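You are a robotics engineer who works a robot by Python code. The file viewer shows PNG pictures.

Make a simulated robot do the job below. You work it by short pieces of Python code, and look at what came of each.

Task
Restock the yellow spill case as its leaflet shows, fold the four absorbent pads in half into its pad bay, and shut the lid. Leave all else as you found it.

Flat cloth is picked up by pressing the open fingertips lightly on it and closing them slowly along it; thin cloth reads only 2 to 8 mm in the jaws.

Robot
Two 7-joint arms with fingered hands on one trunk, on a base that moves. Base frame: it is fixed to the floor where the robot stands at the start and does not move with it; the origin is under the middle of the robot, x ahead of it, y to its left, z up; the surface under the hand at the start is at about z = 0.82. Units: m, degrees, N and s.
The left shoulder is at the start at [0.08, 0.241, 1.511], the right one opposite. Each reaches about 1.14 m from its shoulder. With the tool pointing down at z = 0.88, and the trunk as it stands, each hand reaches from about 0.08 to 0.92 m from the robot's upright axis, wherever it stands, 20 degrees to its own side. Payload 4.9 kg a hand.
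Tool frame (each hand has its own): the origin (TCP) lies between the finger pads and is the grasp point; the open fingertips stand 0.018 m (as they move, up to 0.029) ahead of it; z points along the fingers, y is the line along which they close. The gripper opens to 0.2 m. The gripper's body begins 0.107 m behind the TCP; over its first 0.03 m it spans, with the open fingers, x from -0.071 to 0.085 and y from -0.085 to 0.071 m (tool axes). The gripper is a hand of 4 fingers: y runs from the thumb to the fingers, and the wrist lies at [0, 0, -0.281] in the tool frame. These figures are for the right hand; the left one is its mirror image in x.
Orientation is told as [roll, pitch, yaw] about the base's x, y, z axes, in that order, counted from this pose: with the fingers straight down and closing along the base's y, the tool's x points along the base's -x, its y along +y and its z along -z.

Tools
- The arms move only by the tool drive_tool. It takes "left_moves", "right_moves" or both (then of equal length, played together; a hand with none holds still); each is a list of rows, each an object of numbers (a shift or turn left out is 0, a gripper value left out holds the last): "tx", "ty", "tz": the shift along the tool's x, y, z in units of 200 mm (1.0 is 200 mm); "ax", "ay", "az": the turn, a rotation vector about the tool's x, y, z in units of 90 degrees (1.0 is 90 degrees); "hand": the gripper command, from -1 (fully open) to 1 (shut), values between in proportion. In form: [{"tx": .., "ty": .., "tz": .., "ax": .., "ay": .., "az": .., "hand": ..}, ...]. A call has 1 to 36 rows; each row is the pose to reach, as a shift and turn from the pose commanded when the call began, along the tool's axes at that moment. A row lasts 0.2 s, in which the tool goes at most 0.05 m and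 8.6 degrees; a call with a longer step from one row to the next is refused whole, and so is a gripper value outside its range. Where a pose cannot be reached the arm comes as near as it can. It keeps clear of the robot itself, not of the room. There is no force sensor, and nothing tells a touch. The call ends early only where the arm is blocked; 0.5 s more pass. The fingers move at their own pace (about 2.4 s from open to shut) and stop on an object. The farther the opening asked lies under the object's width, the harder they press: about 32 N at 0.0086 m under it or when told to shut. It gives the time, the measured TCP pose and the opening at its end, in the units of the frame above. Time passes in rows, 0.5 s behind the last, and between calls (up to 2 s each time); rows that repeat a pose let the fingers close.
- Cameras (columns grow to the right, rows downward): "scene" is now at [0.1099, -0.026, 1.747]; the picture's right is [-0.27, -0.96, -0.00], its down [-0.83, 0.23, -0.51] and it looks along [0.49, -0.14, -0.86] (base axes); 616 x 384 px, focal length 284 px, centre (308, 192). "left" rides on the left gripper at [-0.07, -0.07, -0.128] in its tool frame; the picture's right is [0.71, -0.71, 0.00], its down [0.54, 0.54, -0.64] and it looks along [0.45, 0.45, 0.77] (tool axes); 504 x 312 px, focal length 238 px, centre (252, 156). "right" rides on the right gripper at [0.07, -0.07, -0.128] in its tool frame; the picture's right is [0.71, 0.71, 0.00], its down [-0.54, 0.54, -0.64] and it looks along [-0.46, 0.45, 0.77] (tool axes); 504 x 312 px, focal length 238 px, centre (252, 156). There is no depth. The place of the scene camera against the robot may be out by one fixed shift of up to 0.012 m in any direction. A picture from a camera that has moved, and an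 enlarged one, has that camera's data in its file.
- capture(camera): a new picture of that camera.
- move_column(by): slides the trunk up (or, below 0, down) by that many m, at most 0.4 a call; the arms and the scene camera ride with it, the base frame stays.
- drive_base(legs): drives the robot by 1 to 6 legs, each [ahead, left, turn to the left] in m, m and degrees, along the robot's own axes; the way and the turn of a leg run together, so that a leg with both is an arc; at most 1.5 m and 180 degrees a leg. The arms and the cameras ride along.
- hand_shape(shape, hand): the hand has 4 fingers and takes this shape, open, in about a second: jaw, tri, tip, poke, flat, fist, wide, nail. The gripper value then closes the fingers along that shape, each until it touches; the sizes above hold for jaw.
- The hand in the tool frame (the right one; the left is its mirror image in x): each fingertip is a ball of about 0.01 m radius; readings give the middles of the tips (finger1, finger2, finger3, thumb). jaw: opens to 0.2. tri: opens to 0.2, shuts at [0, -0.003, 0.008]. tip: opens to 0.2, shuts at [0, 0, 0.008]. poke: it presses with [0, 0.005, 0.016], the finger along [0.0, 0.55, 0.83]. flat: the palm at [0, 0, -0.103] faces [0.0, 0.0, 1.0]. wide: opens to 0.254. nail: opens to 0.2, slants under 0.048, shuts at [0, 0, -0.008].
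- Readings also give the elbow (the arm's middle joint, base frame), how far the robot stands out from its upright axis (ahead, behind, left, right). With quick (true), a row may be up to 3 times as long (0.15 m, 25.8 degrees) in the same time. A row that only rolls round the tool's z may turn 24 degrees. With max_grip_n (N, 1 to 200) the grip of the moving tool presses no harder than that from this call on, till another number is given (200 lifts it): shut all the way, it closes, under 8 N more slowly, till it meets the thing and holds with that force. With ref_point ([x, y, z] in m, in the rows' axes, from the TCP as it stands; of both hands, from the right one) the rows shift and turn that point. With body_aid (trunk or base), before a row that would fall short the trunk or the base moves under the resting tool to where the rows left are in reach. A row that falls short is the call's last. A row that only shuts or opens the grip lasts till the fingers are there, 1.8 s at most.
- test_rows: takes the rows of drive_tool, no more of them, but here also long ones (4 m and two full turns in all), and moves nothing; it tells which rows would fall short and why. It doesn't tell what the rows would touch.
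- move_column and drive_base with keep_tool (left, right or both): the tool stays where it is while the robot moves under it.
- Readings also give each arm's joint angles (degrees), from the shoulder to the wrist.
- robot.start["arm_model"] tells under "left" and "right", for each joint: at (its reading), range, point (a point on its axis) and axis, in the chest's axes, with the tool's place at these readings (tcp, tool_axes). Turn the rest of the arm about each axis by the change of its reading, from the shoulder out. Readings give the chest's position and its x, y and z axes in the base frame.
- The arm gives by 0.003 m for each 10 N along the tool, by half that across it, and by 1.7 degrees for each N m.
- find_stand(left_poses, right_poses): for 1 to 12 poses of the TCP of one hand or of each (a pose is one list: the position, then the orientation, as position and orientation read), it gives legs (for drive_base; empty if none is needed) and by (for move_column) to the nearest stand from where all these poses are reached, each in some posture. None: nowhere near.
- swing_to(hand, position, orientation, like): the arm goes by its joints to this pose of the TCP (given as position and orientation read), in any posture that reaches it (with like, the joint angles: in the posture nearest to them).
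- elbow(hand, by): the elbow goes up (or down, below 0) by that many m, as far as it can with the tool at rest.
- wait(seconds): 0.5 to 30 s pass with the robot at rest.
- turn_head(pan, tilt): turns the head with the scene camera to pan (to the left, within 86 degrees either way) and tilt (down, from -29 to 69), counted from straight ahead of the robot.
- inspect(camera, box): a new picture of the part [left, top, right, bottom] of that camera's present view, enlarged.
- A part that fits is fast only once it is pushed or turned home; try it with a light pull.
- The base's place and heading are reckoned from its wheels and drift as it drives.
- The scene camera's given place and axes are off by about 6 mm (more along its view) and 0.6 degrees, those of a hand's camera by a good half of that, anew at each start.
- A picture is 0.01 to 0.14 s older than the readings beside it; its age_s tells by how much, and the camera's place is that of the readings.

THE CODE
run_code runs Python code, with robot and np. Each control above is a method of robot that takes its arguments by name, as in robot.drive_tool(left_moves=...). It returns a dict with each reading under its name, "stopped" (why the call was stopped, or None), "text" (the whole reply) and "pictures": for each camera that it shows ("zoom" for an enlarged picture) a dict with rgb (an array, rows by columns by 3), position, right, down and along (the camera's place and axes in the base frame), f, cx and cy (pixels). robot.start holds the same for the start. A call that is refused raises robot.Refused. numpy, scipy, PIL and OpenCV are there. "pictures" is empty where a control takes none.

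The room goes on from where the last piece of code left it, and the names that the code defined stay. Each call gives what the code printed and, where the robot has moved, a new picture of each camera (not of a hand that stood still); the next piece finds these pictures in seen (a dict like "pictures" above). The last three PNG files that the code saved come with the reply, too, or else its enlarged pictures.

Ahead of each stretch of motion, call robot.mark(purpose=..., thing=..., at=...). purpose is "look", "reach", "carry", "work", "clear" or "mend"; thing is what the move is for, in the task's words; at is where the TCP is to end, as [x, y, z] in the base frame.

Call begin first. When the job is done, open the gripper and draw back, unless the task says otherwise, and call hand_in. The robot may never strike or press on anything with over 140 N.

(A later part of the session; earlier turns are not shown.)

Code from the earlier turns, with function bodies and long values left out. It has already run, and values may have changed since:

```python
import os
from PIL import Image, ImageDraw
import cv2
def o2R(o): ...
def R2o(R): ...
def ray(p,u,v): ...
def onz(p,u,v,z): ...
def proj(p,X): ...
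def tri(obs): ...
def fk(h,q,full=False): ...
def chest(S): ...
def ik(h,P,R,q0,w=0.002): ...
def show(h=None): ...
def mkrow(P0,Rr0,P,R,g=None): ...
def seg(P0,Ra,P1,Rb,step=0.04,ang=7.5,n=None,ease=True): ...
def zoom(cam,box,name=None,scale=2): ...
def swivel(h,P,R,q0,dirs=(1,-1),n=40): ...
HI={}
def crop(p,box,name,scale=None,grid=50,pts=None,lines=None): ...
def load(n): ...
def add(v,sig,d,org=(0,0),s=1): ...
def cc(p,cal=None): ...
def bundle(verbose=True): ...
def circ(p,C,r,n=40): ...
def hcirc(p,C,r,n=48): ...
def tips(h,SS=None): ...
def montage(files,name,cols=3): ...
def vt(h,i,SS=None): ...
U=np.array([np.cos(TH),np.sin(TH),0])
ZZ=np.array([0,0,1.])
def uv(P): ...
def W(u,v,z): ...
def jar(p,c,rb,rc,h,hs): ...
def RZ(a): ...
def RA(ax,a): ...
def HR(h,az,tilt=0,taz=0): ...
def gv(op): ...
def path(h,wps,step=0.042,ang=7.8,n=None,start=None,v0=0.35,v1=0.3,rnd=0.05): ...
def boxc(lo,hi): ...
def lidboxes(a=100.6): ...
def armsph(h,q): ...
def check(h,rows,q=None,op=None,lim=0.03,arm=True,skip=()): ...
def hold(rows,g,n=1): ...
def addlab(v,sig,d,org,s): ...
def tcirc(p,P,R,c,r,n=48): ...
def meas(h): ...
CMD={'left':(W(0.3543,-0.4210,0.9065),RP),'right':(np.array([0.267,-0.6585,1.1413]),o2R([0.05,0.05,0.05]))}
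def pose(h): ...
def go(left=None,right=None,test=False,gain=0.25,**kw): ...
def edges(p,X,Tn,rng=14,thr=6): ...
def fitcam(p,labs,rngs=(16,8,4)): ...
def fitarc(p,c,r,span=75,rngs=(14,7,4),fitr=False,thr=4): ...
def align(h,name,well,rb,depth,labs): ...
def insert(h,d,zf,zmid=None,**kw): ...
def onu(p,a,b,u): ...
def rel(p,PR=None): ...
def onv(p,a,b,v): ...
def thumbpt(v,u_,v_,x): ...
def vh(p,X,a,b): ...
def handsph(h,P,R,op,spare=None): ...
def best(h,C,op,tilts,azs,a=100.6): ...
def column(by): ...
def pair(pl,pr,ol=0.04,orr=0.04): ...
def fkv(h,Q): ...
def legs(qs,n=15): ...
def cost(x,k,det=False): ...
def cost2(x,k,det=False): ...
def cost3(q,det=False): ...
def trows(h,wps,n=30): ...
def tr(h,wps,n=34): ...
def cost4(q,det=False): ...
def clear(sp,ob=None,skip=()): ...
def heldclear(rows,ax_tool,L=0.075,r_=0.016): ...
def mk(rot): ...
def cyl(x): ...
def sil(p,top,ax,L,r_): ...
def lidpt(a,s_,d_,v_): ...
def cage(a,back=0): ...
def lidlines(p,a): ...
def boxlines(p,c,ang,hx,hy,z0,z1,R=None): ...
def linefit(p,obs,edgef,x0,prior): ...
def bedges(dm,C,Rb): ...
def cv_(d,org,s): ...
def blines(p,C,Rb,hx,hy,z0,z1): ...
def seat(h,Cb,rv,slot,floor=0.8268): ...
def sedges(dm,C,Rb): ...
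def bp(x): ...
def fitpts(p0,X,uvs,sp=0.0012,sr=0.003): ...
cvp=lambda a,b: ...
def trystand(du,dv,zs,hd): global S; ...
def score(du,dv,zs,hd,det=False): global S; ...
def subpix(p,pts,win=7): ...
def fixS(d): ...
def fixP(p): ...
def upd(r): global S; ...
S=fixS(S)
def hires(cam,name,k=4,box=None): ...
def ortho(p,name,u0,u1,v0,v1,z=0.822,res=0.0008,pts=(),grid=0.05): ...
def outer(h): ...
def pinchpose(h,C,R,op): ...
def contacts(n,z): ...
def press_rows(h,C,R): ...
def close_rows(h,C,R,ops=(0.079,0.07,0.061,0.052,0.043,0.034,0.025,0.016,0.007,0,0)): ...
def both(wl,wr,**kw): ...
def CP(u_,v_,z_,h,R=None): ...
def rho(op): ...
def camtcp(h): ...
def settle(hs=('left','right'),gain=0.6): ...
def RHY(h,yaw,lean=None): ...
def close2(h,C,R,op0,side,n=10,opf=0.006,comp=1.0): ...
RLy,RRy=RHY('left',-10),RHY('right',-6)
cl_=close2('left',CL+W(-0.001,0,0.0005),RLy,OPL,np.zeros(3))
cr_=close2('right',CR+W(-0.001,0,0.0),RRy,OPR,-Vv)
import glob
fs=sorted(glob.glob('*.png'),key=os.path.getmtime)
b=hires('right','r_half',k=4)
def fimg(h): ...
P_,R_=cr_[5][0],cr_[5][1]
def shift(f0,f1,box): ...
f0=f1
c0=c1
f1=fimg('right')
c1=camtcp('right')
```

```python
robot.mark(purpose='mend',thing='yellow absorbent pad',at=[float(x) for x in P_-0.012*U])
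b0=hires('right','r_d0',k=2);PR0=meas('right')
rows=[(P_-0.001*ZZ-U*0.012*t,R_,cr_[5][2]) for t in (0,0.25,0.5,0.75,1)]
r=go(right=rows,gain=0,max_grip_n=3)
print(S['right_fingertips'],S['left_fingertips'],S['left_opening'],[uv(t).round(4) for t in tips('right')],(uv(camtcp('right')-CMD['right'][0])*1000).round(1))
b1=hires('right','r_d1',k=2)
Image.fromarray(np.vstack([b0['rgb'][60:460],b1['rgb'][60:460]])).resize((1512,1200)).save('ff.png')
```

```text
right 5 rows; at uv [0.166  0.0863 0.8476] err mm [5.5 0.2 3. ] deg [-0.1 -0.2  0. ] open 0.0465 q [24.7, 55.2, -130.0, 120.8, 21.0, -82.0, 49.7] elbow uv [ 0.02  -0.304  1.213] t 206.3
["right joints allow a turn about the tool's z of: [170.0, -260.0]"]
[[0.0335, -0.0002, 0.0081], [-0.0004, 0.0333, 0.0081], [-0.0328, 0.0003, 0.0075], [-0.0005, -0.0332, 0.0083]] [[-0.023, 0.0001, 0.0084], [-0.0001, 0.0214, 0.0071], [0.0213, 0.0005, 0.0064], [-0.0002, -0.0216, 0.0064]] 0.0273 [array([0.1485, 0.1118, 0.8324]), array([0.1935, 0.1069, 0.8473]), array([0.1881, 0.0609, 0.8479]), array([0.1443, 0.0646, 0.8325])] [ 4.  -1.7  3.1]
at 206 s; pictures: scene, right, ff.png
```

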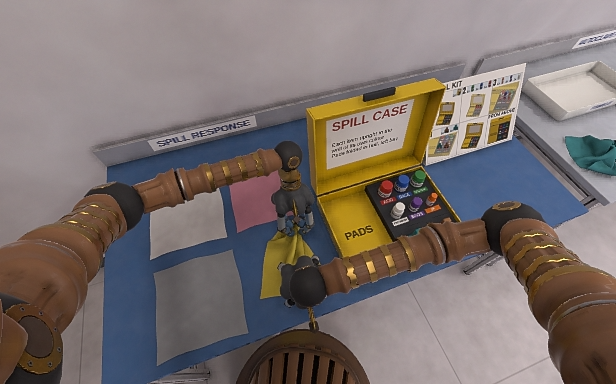

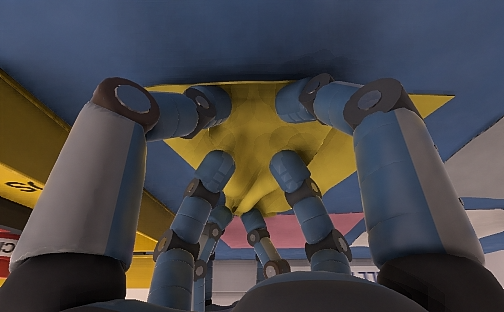

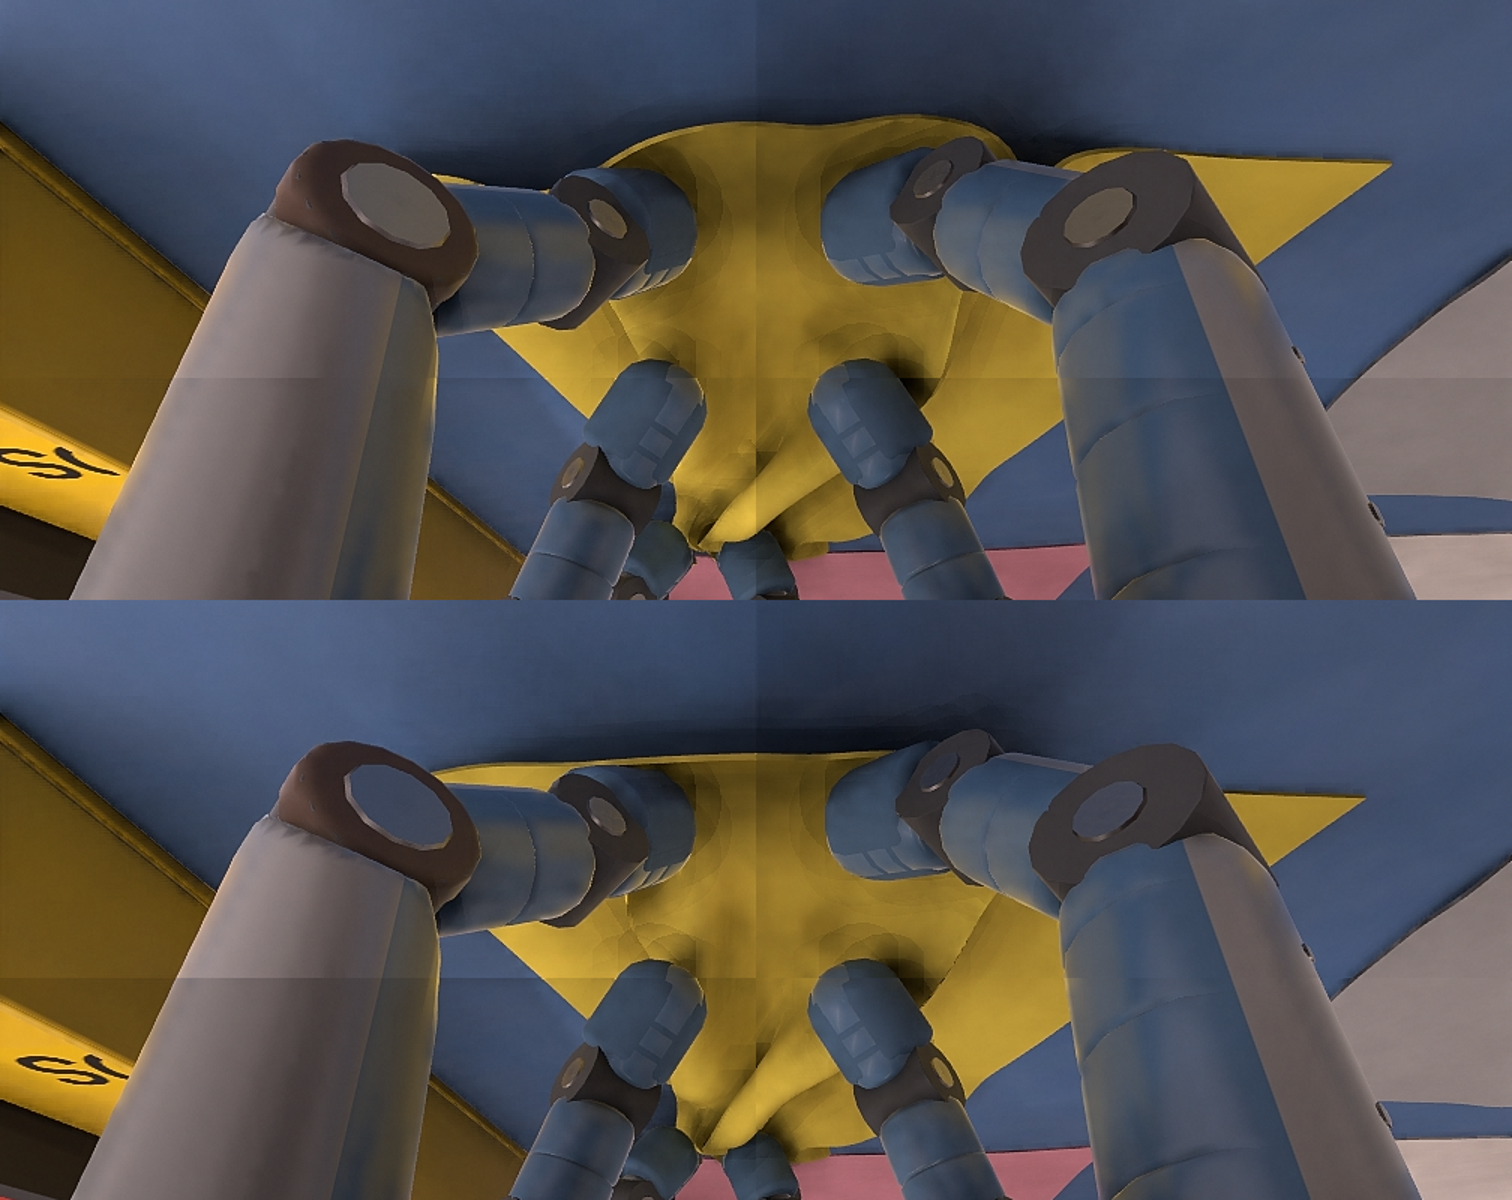

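```python
OPR=0.10
CR=W(0.153,0.100,0.8340)
robot.mark(purpose='mend',thing='yellow absorbent pad',at=[float(x) for x in pinchpose('right',CR,RRy,OPR)])
Pn,_=pose('right')
rr=path('right',[(Pn+0.016*ZZ,RRy,cr_[5][2]),(pinchpose('right',CR+0.014*ZZ,RRy,OPR),RRy,gv(OPR)),(pinchpose('right',CR+0.006*ZZ,RRy,OPR),RRy,gv(OPR))],step=0.015,rnd=0.006)
ll=cl_[6:]+[(cl_[-1][0],RLy,1.0)]*3
r=go(left=ll,right=rr,gain=0,max_grip_n=3)
for h in('left','right'): print(h,S[h+'_fingertips'],[uv(t).round(4) for t in tips(h)], (uv(camtcp(h)-CMD[h][0])*1000).round(1))
a=hires('left','l_e0',k=2);b=hires('right','r_e0',k=2)
Image.fromarray(np.vstack([a['rgb'],b['rgb']])).save('hands.png')
zoom('left',[190,100,330,190],'z2',scale=2)
```

```text
left 8 rows; at uv [0.3442 0.0453 0.8474] err mm [-0.9 -1.8  0.6] deg [-0. -0. -0.] open 0.0249 q [42.1, 50.4, -100.4, 90.3, 66.7, -87.8, 25.8] elbow uv [0.34  0.427 1.199] t 208.1
right 8 rows; at uv [0.1917 0.0953 0.861 ] err mm [ 1.4 -0.8  0.4] deg [-0.1 -0.   0.1] open 0.0992 q [22.6, 55.3, -125.4, 119.3, 24.2, -82.6, 47.4] elbow uv [ 0.031 -0.291  1.216] t 208.1
["left joints allow a turn about the tool's z of: [200.0, -170.0]", "right joints allow a turn about the tool's z of: [170.0, -260.0]"]
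left [[-0.0187, 0.0006, 0.0062], [-0.0001, 0.0181, 0.006], [0.0179, 0.0004, 0.0067], [-0.0001, -0.0193, 0.0059]] [array([0.328 , 0.0343, 0.8455]), array([0.3521, 0.0308, 0.8378]), array([0.3565, 0.0557, 0.837 ]), array([0.332 , 0.0612, 0.846 ])] [-1.6  0.3 -1.2]
right [[0.059, 0.0005, 0.008], [-0.0003, 0.0586, 0.0081], [-0.0585, 0.0004, 0.0079], [0.001, -0.0605, 0.008]] [array([0.1594, 0.1409, 0.8405]), array([0.2378, 0.132 , 0.8661]), array([0.2293, 0.0501, 0.8664]), array([0.1487, 0.0574, 0.84  ])] [ 1.4 -1.6  1.1]
at 208 s; pictures: scene, right, left, hands.png, z2.png
```

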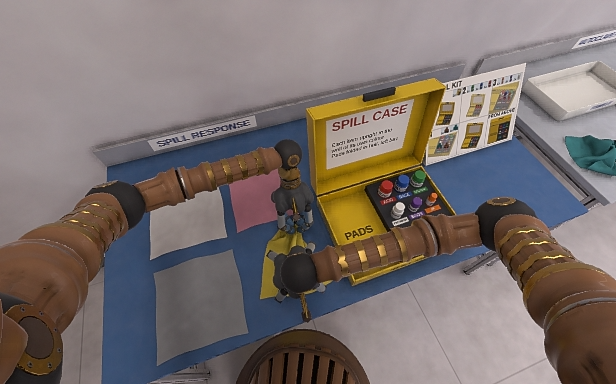

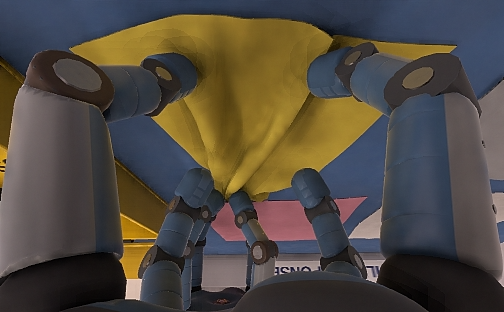

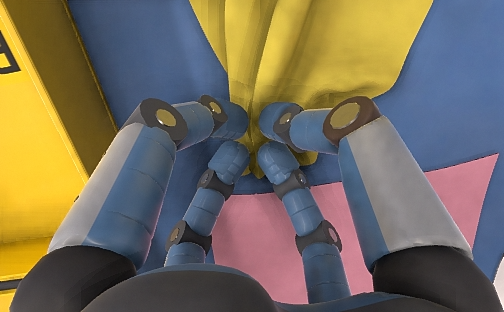

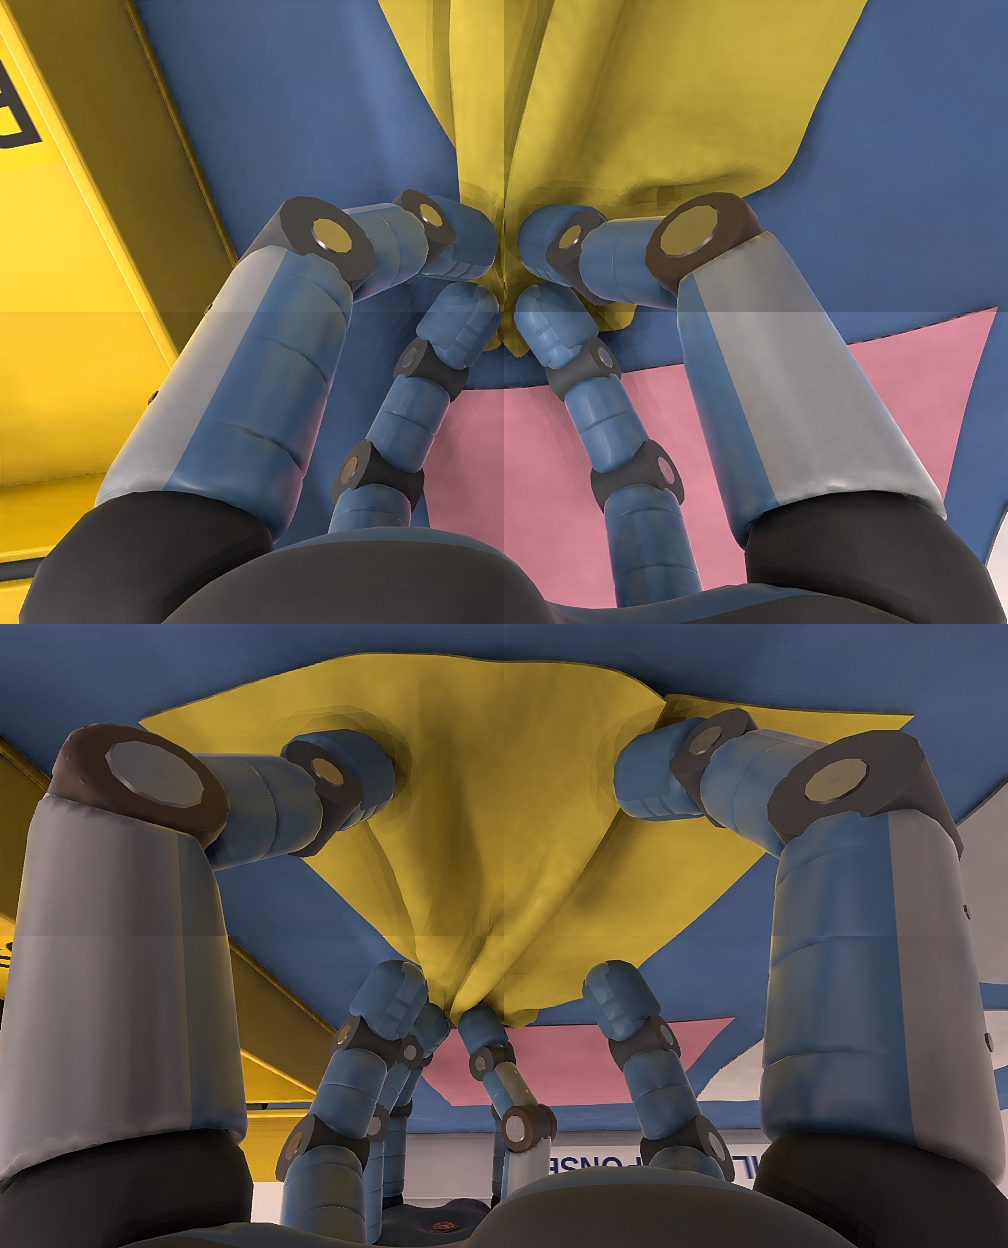

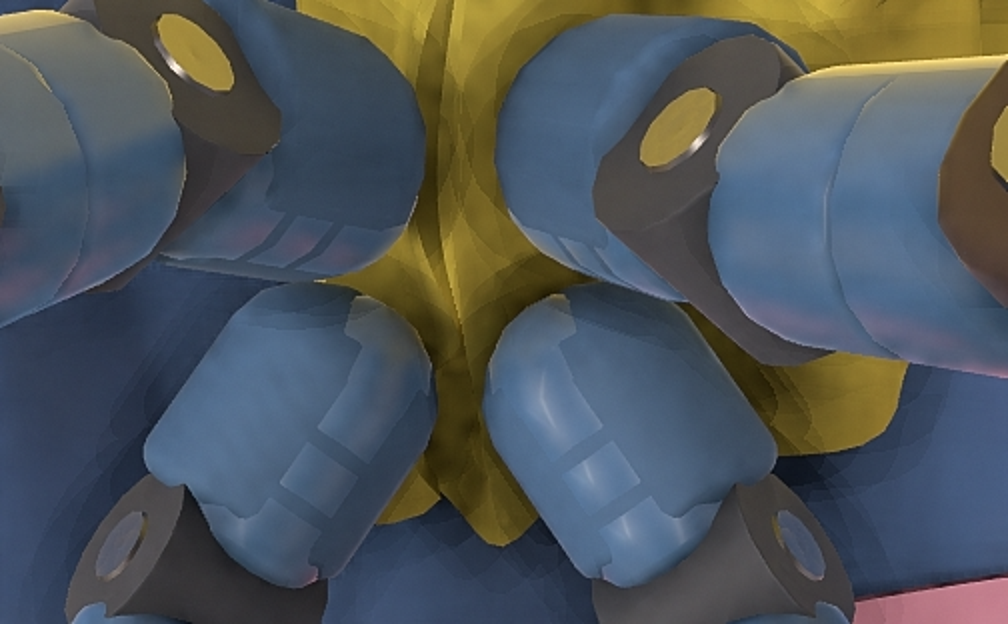

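```python
b=hires('right','r_e0',k=4)
_=ortho(rel(b,meas('right')),'or',0.09,0.32,-0.05,0.27,res=0.0003,pts=[(0.162,0.236),(0.136,-0.006),(0.1594,0.1409),(0.1487,0.0574)])
Image.fromarray(b['rgb']).crop((200,0,1900,900)).save('rh.png')
```

```text
at 208 s; pictures: or.png, rh.png
```

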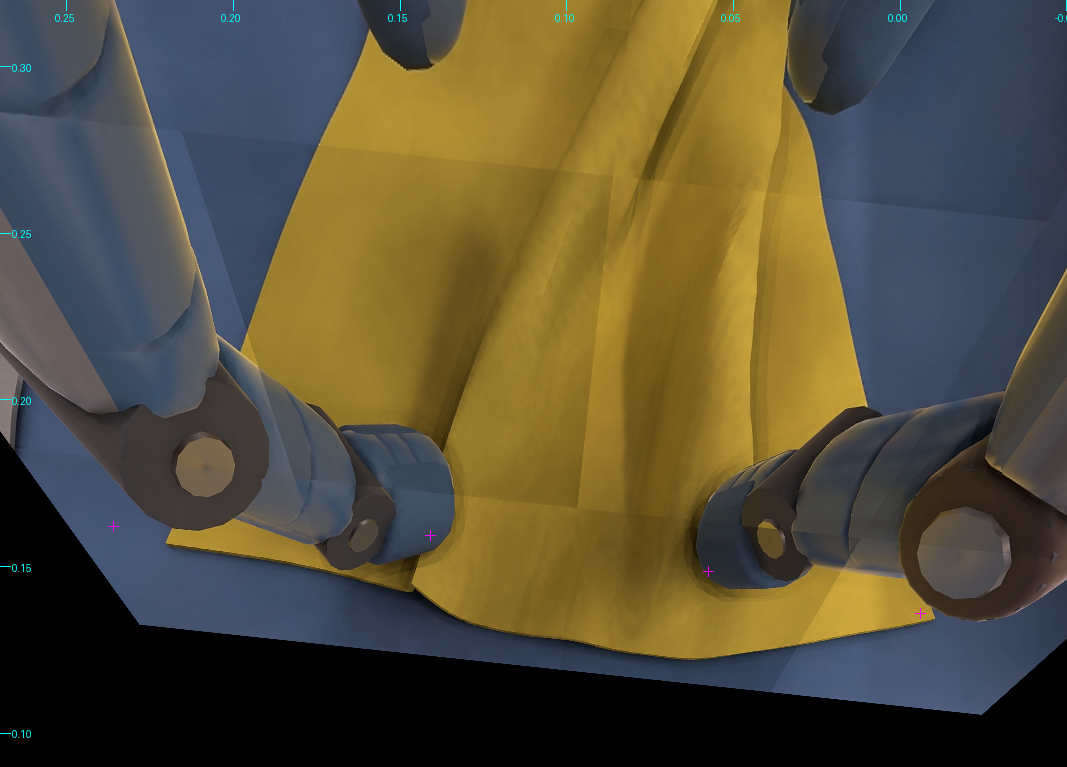

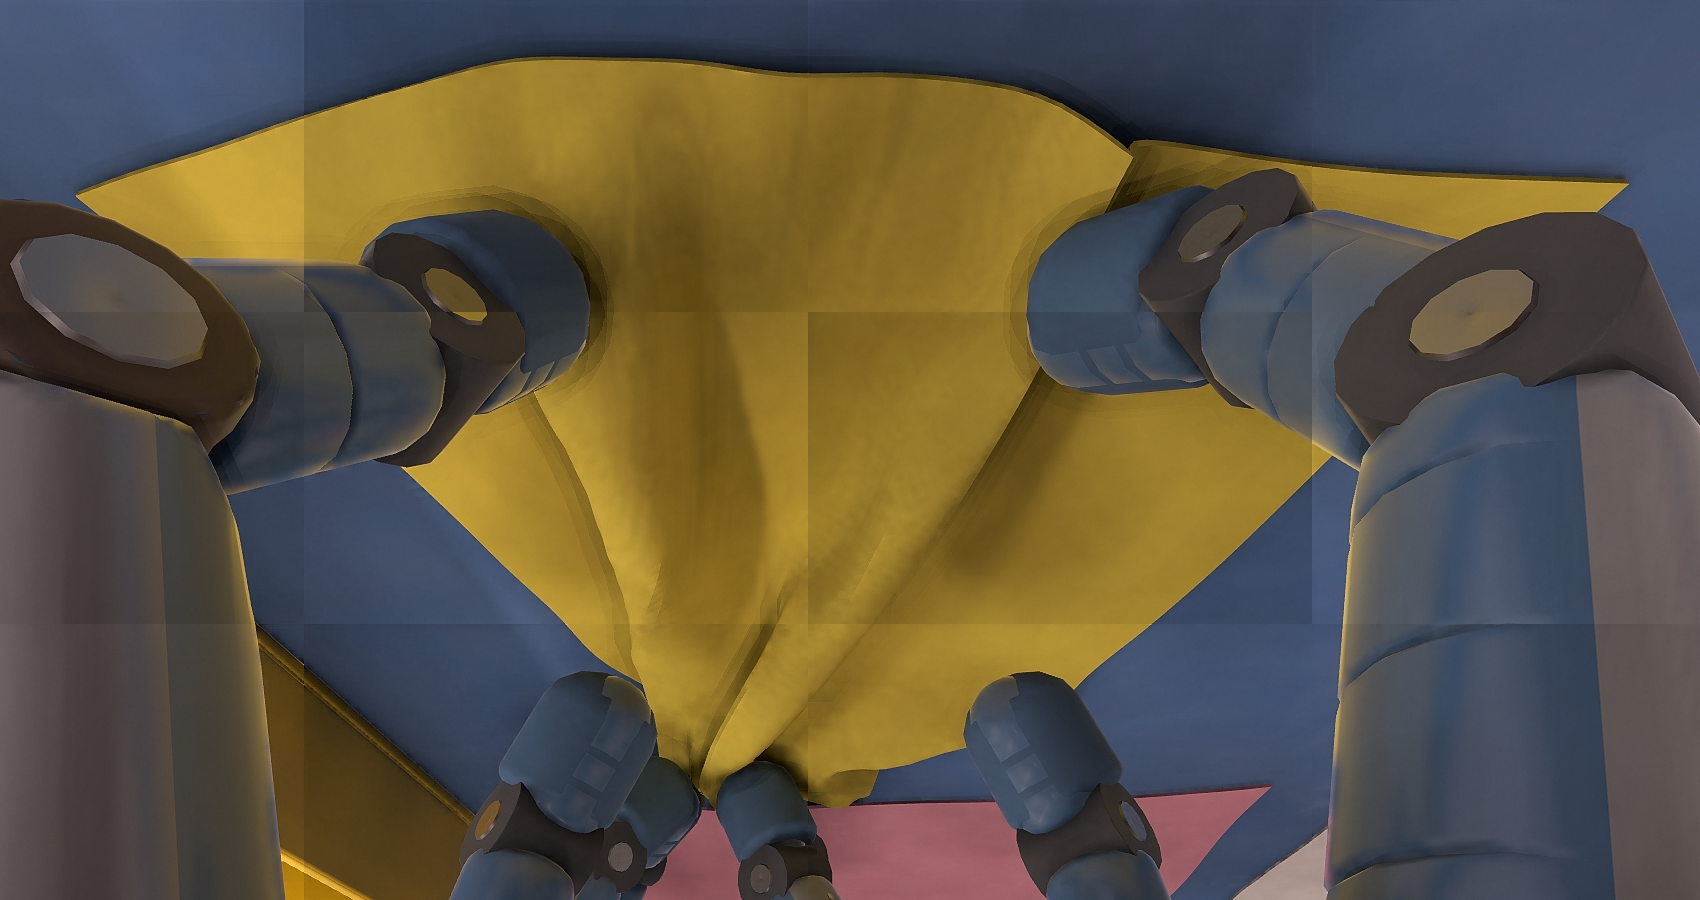

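```python
CR=W(0.152,0.112,0.8333)
robot.mark(purpose='mend',thing='yellow absorbent pad',at=[float(x) for x in CR])
rr=path('right',[(pinchpose('right',CR+0.005*ZZ,RRy,OPR),RRy,gv(OPR)),(pinchpose('right',CR,RRy,OPR),RRy,gv(OPR))],step=0.008,rnd=0.002)
r=go(right=rr,gain=0)
print(S['left_opening'],S['left_fingertips'])
for h in('right',): print(h,S[h+'_fingertips'],[uv(t).round(4) for t in tips(h)], (uv(camtcp(h)-CMD[h][0])*1000).round(1))
b0=hires('right','r_e1',k=2)
cr_=close2('right',CR,RRy,OPR,np.zeros(3),n=18)
r=go(right=cr_[:8],gain=0)
for h in('right',): print(h,(1-cr_[7][2])*0.1,S[h+'_fingertips'],[uv(t).round(4) for t in tips(h)], (uv(camtcp(h)-CMD[h][0])*1000).round(1))
print(S['left_opening'],S['left_fingertips'])
b1=hires('right','r_e2',k=2)
Image.fromarray(np.vstack([b0['rgb'][20:440],b1['rgb'][20:440]])).resize((1512,1260)).save('ff.png')
_=ortho(rel(b1,meas('right')),'or',0.09,0.32,-0.05,0.27,res=0.0003,pts=[(0.157,0.220),(0.135,-0.010)])
```

```text
right 4 rows; at uv [0.1893 0.1077 0.8549] err mm [-0.1 -0.4  1. ] deg [-0.1 -0.   0.1] open 0.0996 q [21.1, 53.9, -125.0, 118.0, 23.4, -83.1, 47.9] elbow uv [ 0.034 -0.28   1.207] t 209.4
["right joints allow a turn about the tool's z of: [170.0, -260.0]"]
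0.0249 [[-0.0187, 0.0006, 0.0062], [-0.0001, 0.0181, 0.006], [0.0179, 0.0004, 0.0067], [-0.0001, -0.0193, 0.0059]]
right [[0.0598, 0.0005, 0.0082], [-0.0003, 0.0586, 0.0081], [-0.0585, 0.0004, 0.0079], [0.001, -0.0605, 0.008]] [array([0.1565, 0.1539, 0.8341]), array([0.2354, 0.1444, 0.86  ]), array([0.2269, 0.0625, 0.8603]), array([0.1463, 0.0698, 0.8339])] [ 0.4 -0.9  0.8]
right 8 rows; at uv [0.1768 0.1083 0.8503] err mm [ 1.4 -1.2  1. ] deg [-0.1 -0.   0.1] open 0.0761 q [21.2, 53.7, -126.6, 118.7, 22.4, -83.2, 49.3] elbow uv [ 0.03  -0.283  1.205] t 211.5
["right joints allow a turn about the tool's z of: [170.0, -260.0]"]
right 0.05822222222222223 [[0.046, -0.0003, 0.0066], [-0.0004, 0.0456, 0.0067], [-0.0448, -0.0002, 0.0072], [-0.0002, -0.0459, 0.008]] [array([0.1512, 0.1434, 0.8338]), array([0.2129, 0.1367, 0.8539]), array([0.2056, 0.0734, 0.8533]), array([0.1454, 0.0788, 0.8327])] [ 2.  -1.6  0.8]
0.0249 [[-0.0187, 0.0006, 0.0062], [-0.0001, 0.0181, 0.006], [0.0179, 0.0004, 0.0067], [-0.0001, -0.0193, 0.0059]]
at 212 s; pictures: scene, right, ff.png, or.png
```

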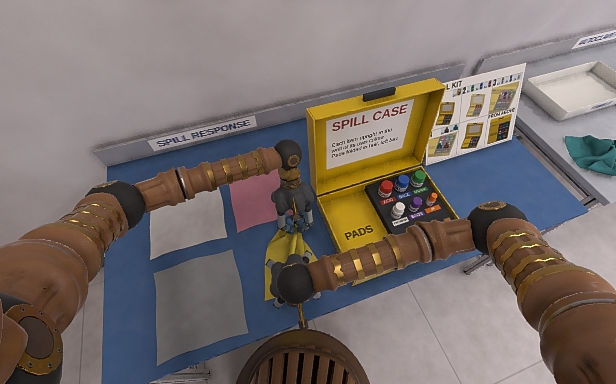

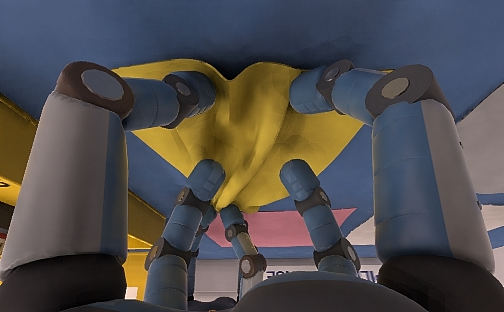

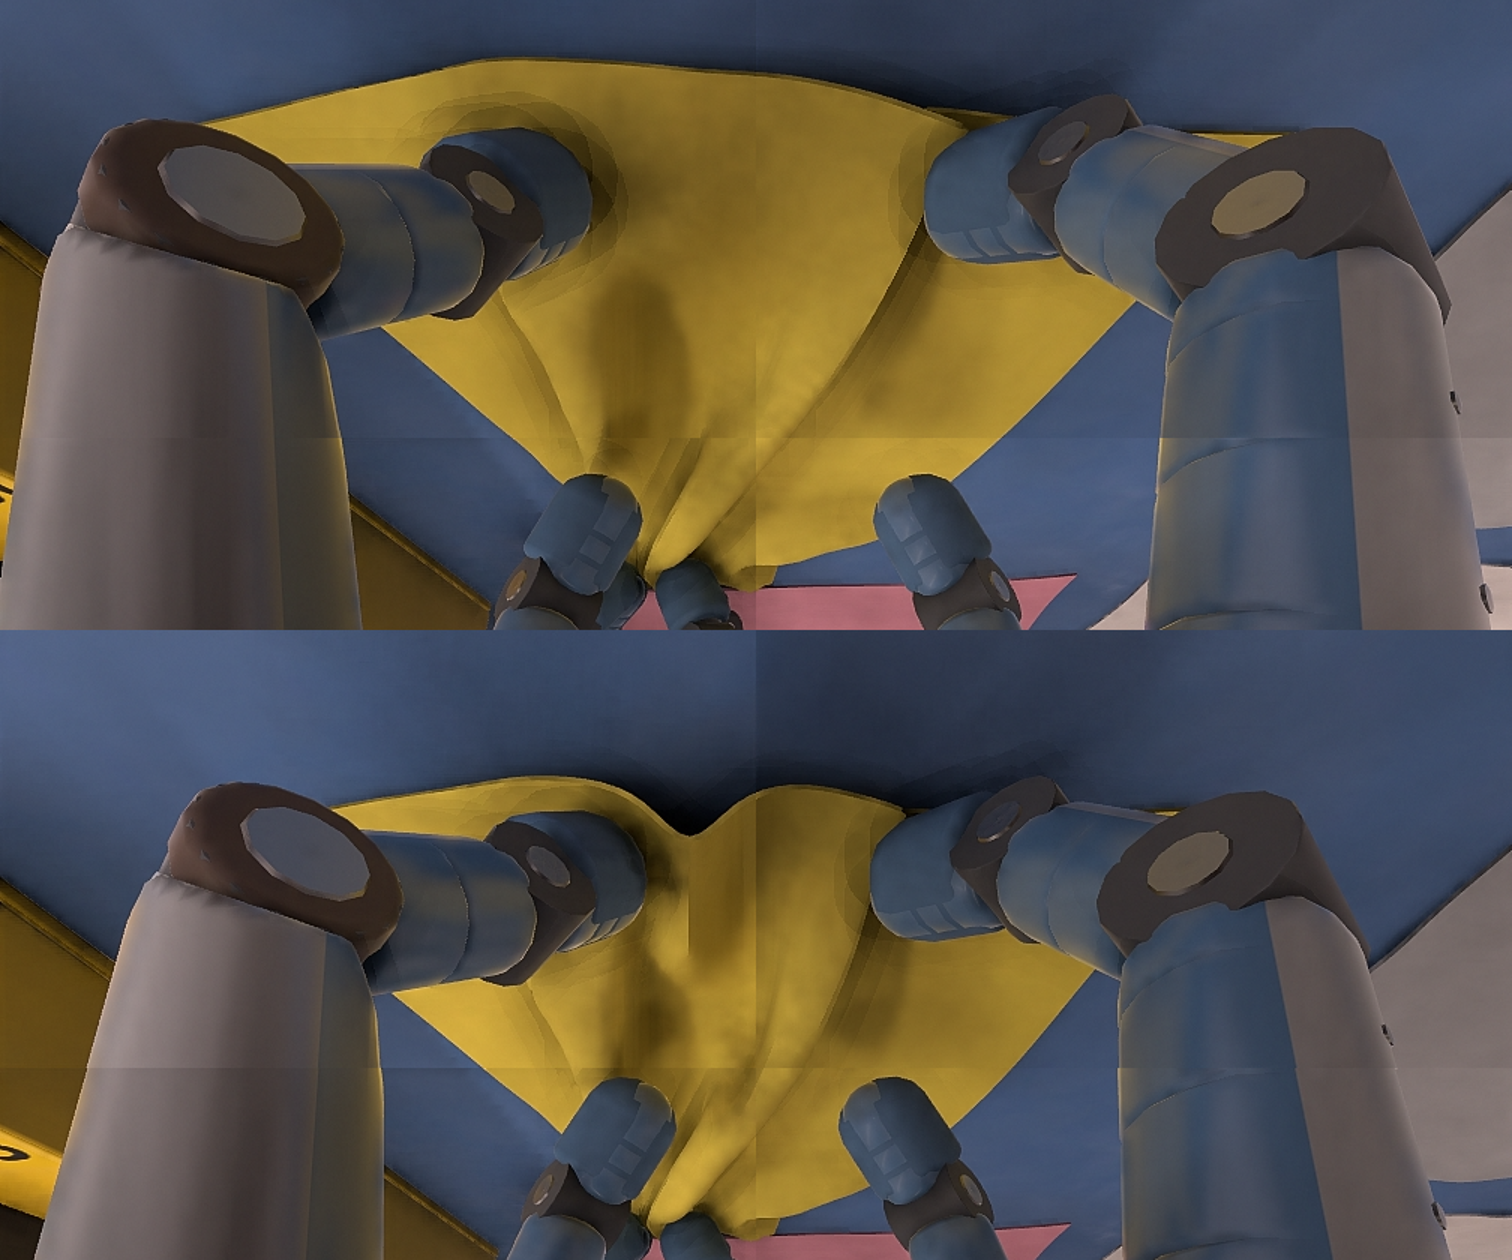

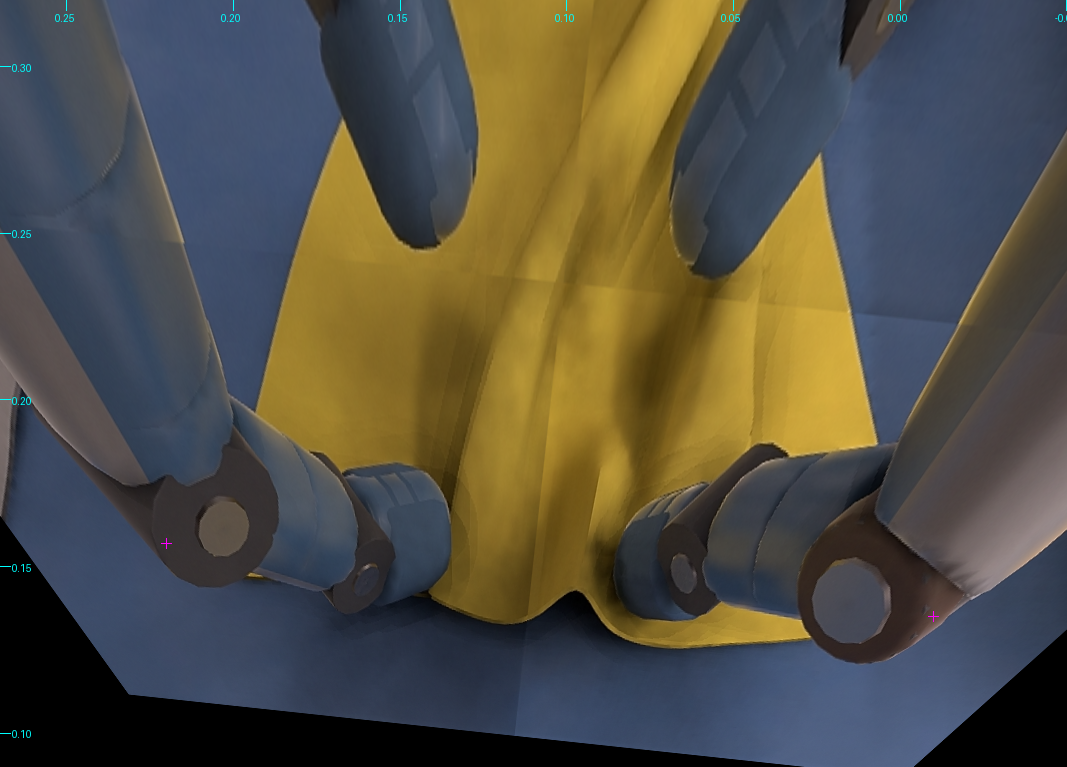

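```python
def cpose(h,C,R,o,g): return (pinchpose(h,C,R,o),R,g)
C2=CR+W(0.001,0,0)
rows=[cpose('right',C2,RRy,o,1.0) for o in np.linspace(0.070,0.058,5)]
r=go(right=rows,gain=0)
for h in('right',): print(h,S[h+'_fingertips'],[uv(t).round(4) for t in tips(h)], (uv(camtcp(h)-CMD[h][0])*1000).round(1))
print(S['left_opening'],S['left_fingertips'])
b0=b1;b1=hires('right','r_e3',k=2)
Image.fromarray(np.vstack([b0['rgb'][20:440],b1['rgb'][20:440]])).resize((1512,1260)).save('ff.png')
```

```text
right 5 rows; at uv [0.1775 0.109  0.8492] err mm [ 1.2 -0.5 -0.1] deg [-0.1 -0.   0.1] open 0.0482 q [21.2, 53.7, -126.5, 118.6, 22.5, -83.2, 49.2] elbow uv [ 0.03  -0.283  1.205] t 213.2
["right joints allow a turn about the tool's z of: [170.0, -260.0]"]
right [[0.0338, -0.0002, 0.0083], [0.0, 0.0353, 0.0077], [-0.033, 0.0003, 0.0081], [0.0007, -0.0331, 0.0073]] [array([0.1598, 0.1347, 0.8338]), array([0.2061, 0.1312, 0.8496]), array([0.1999, 0.0835, 0.8488]), array([0.1548, 0.0883, 0.8349])] [ 1.8 -0.4  1.4]
0.0249 [[-0.0187, 0.0006, 0.0062], [-0.0001, 0.0181, 0.006], [0.0179, 0.0004, 0.0067], [-0.0001, -0.0193, 0.0059]]
at 213 s; pictures: scene, right, ff.png
```

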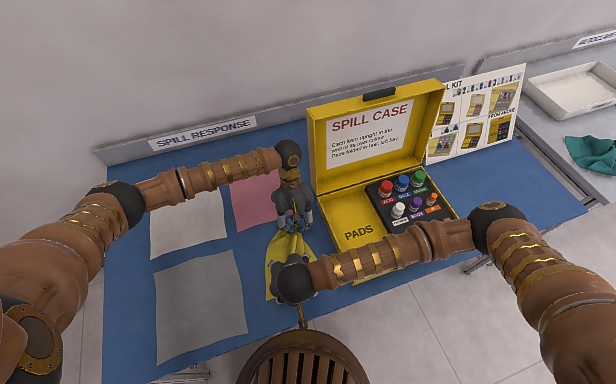

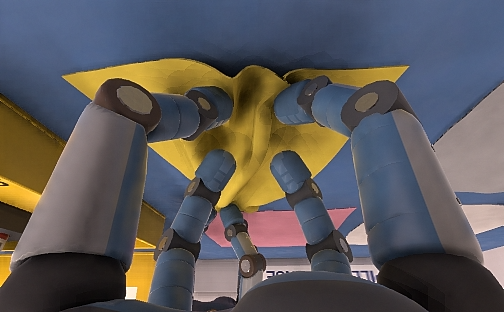

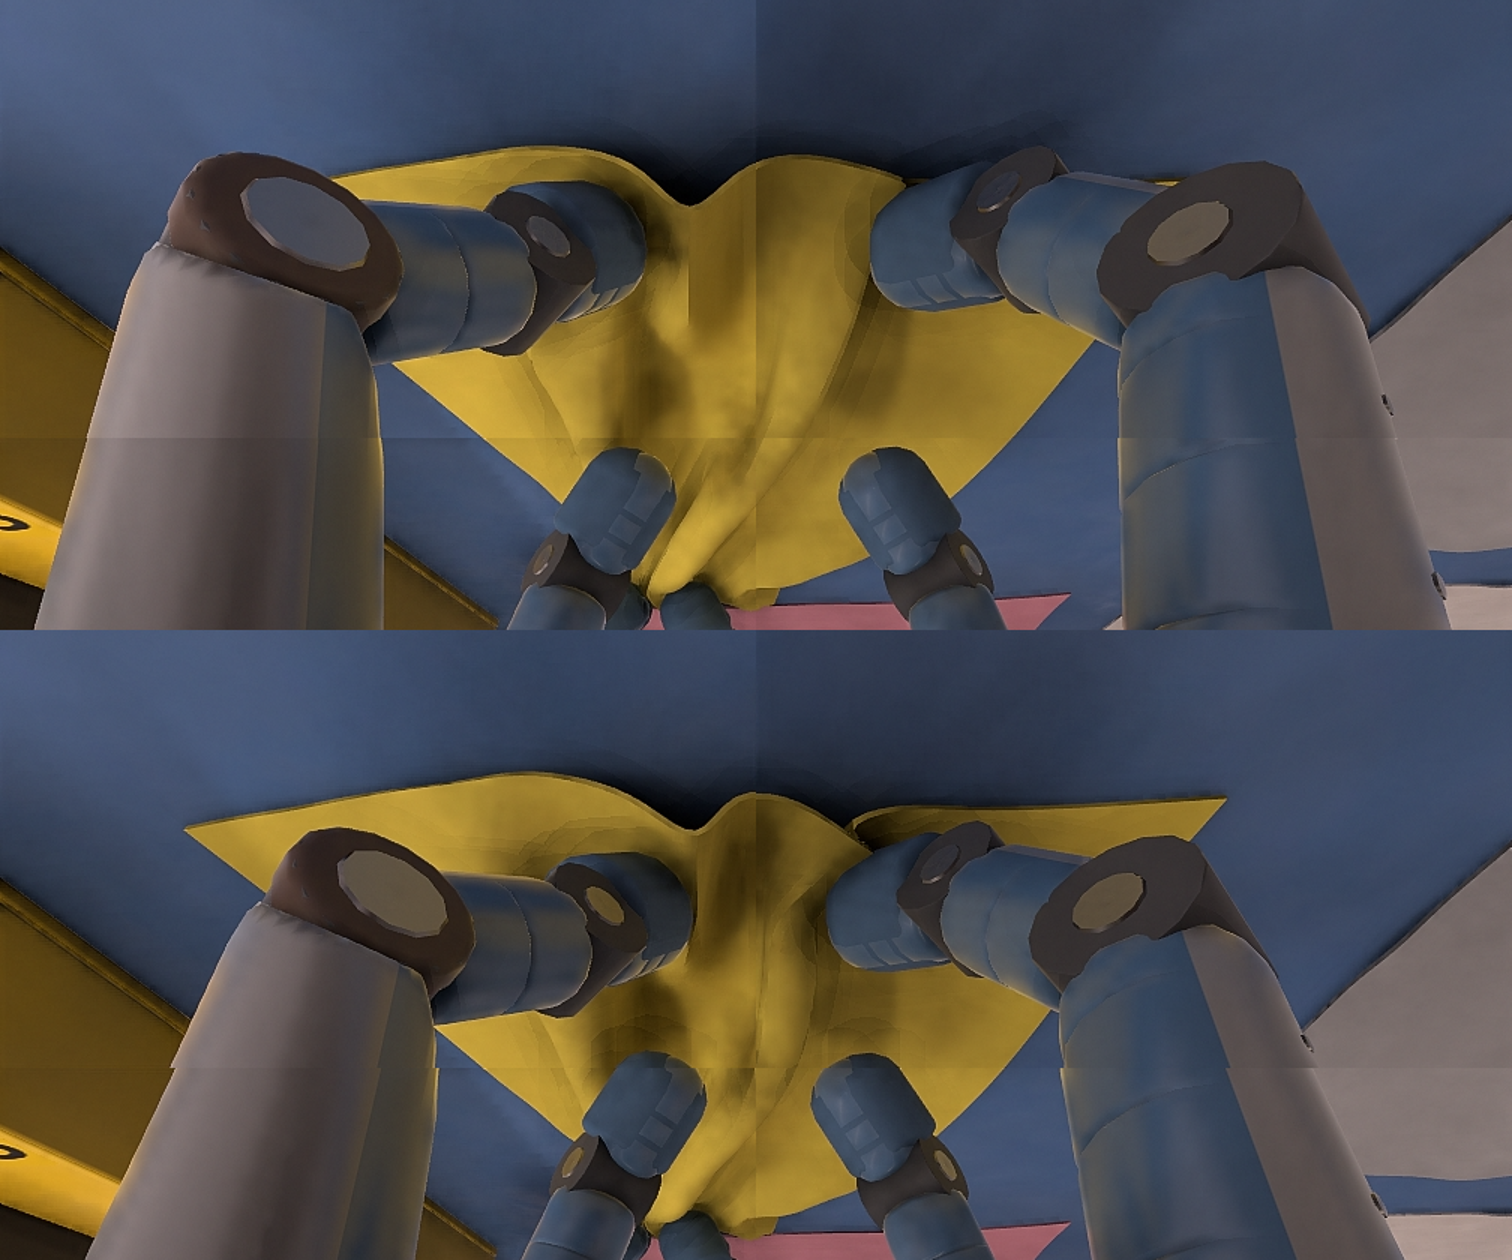

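```python
r=upd(robot.capture(camera='right')) if False else None
rr=robot.capture(camera='right');print(rr['text'][:600])
```

```text
taken
at 215 s; pictures: none, as the robot has not moved
```

```python
b0=b1;b1=hires('right','r_e4',k=2)
Image.fromarray(np.vstack([b0['rgb'][20:440],b1['rgb'][20:440]])).resize((1512,1260)).save('ff.png')
zoom('right',[190,70,320,170],'z2',scale=2)
print(rr.keys())
```

```text
dict_keys(['stopped', 'text', 'taken', 'pictures'])
at 215 s; pictures: ff.png, z2.png
```

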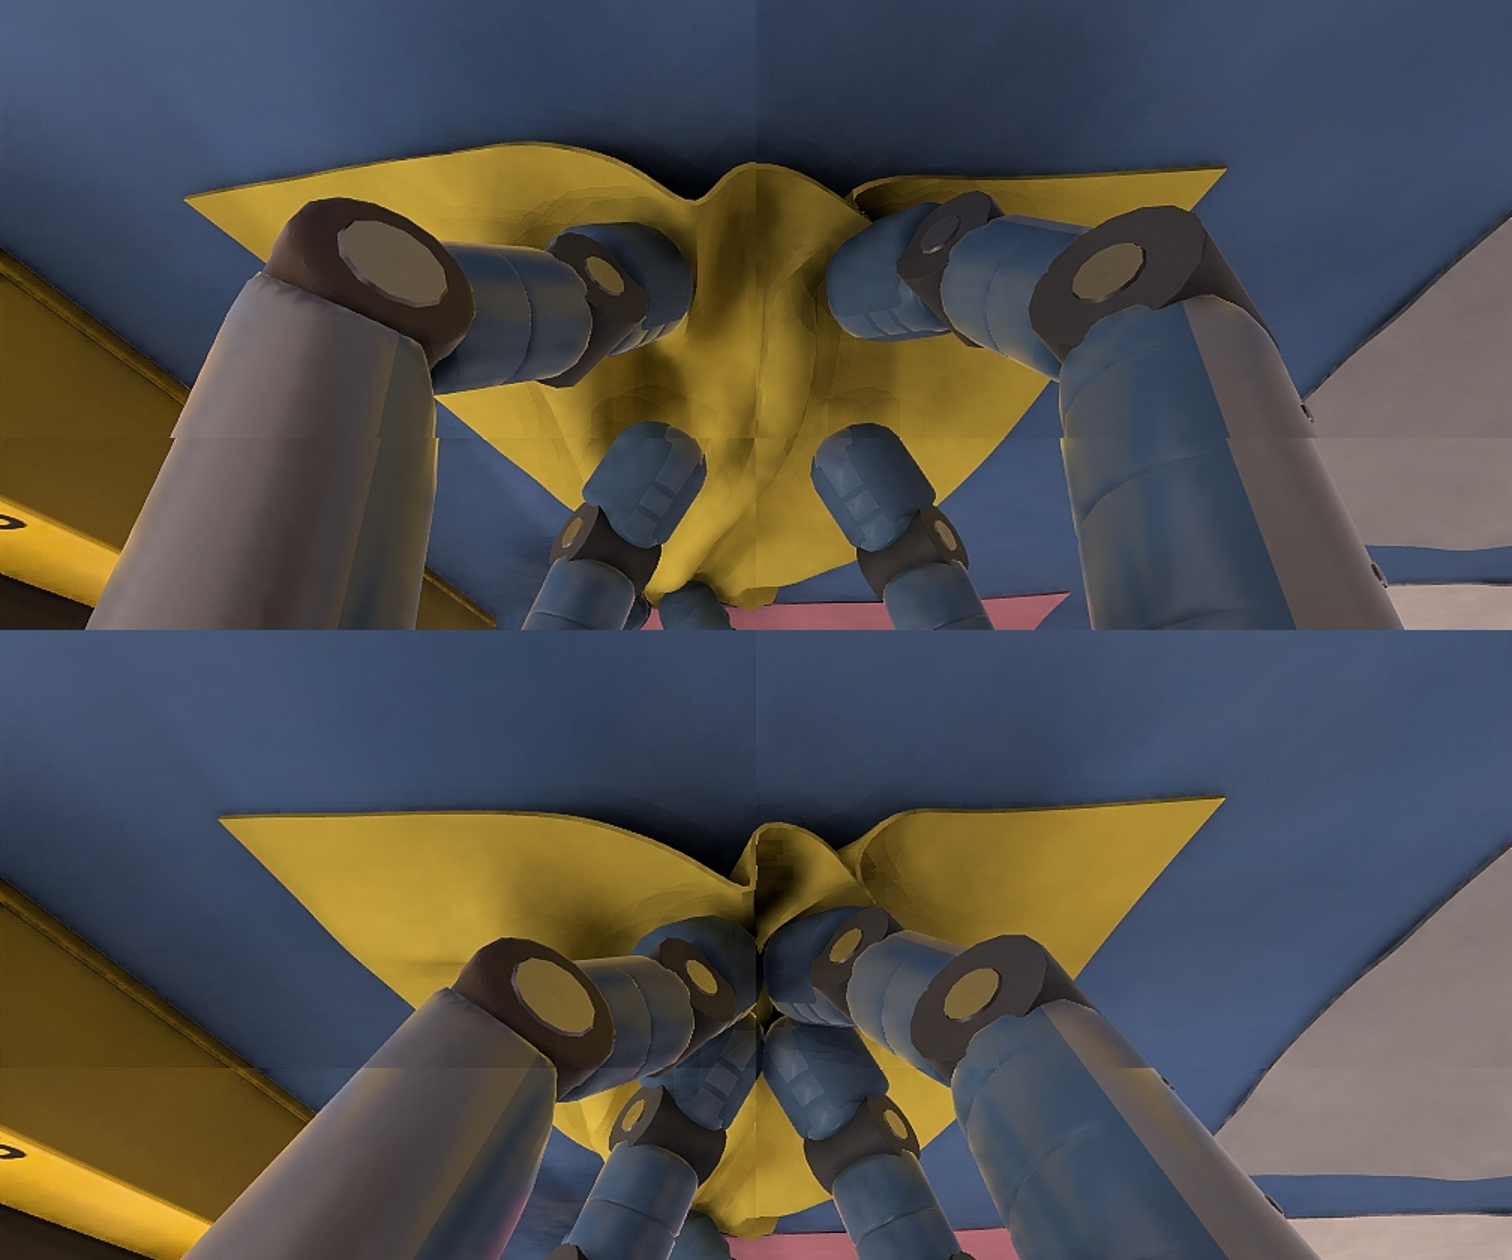

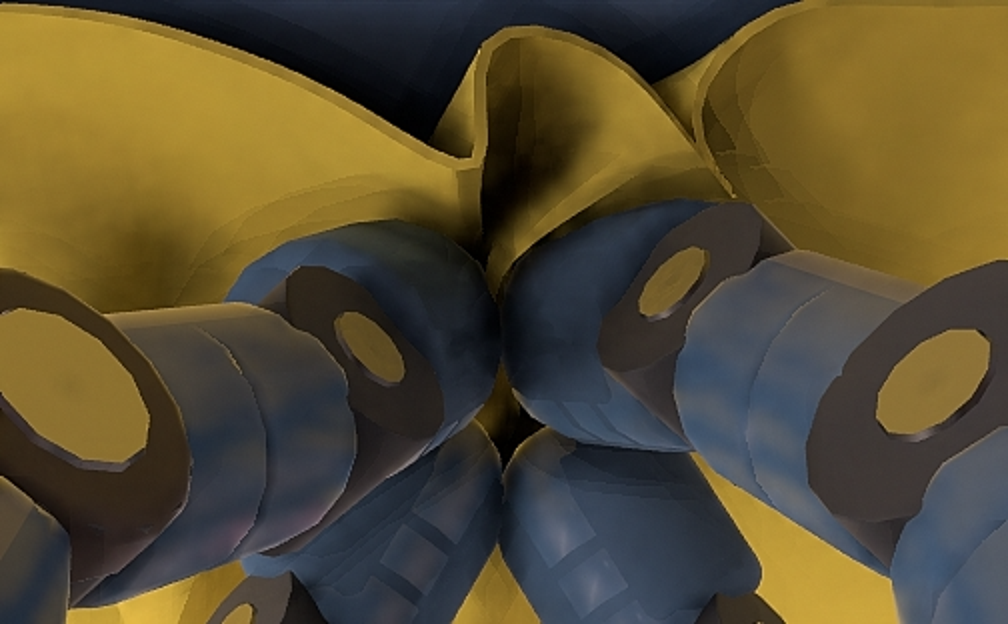

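```python
PL,_=pose('left');PR_,_=pose('right')
robot.mark(purpose='carry',thing='yellow absorbent pad',at=[float(x) for x in PR_+0.025*ZZ])
ll,rr=both([(PL+0.025*ZZ,RLy,1.0)],[(PR_+0.025*ZZ,RRy,1.0)],step=0.007)
r=go(left=ll,right=rr,gain=0)
for h in('left','right'): print(h,S[h+'_fingertips'],[uv(t).round(4) for t in tips(h)])
a=hires('left','l_e5',k=2);b=hires('right','r_e5',k=2)
Image.fromarray(np.vstack([a['rgb'],b['rgb']])).save('hands.png')
zoom('scene',[240,200,350,320],'z1',scale=2)
```

```text
left 5 rows; at uv [0.3443 0.0461 0.8709] err mm [-0.9 -1.  -0.9] deg [-0. -0. -0.] open 0.0081 q [42.6, 51.4, -99.2, 92.9, 67.7, -90.0, 27.0] elbow uv [0.344 0.437 1.207] t 216.3
right 5 rows; at uv [0.178  0.1086 0.8749] err mm [ 1.7 -0.9  0.6] deg [-0.1 -0.   0.1] open 0.0 q [21.5, 54.6, -124.8, 121.6, 23.9, -85.8, 48.9] elbow uv [ 0.033 -0.284  1.211] t 216.3
["left joints allow a turn about the tool's z of: [200.0, -160.0]", "right joints allow a turn about the tool's z of: [170.0, -260.0]"]
left [[-0.0151, 0.0002, 0.0082], [-0.0005, 0.0149, 0.0076], [0.0127, 0.0, 0.009], [0.0006, -0.0125, 0.0074]] [array([0.33  , 0.0376, 0.8663]), array([0.3496, 0.0341, 0.8605]), array([0.3515, 0.0539, 0.8596]), array([0.3358, 0.057 , 0.8665])]
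right [[0.0129, 0.0, 0.008], [0.0027, 0.0111, 0.0104], [-0.0105, 0.0023, 0.0128], [-0.0002, -0.0083, 0.0115]] [array([0.1727, 0.1183, 0.8645]), array([0.1878, 0.1174, 0.8668]), array([0.1899, 0.1016, 0.8655]), array([0.1755, 0.1028, 0.8622])]
at 217 s; pictures: scene, right, left, hands.png, z1.png
```

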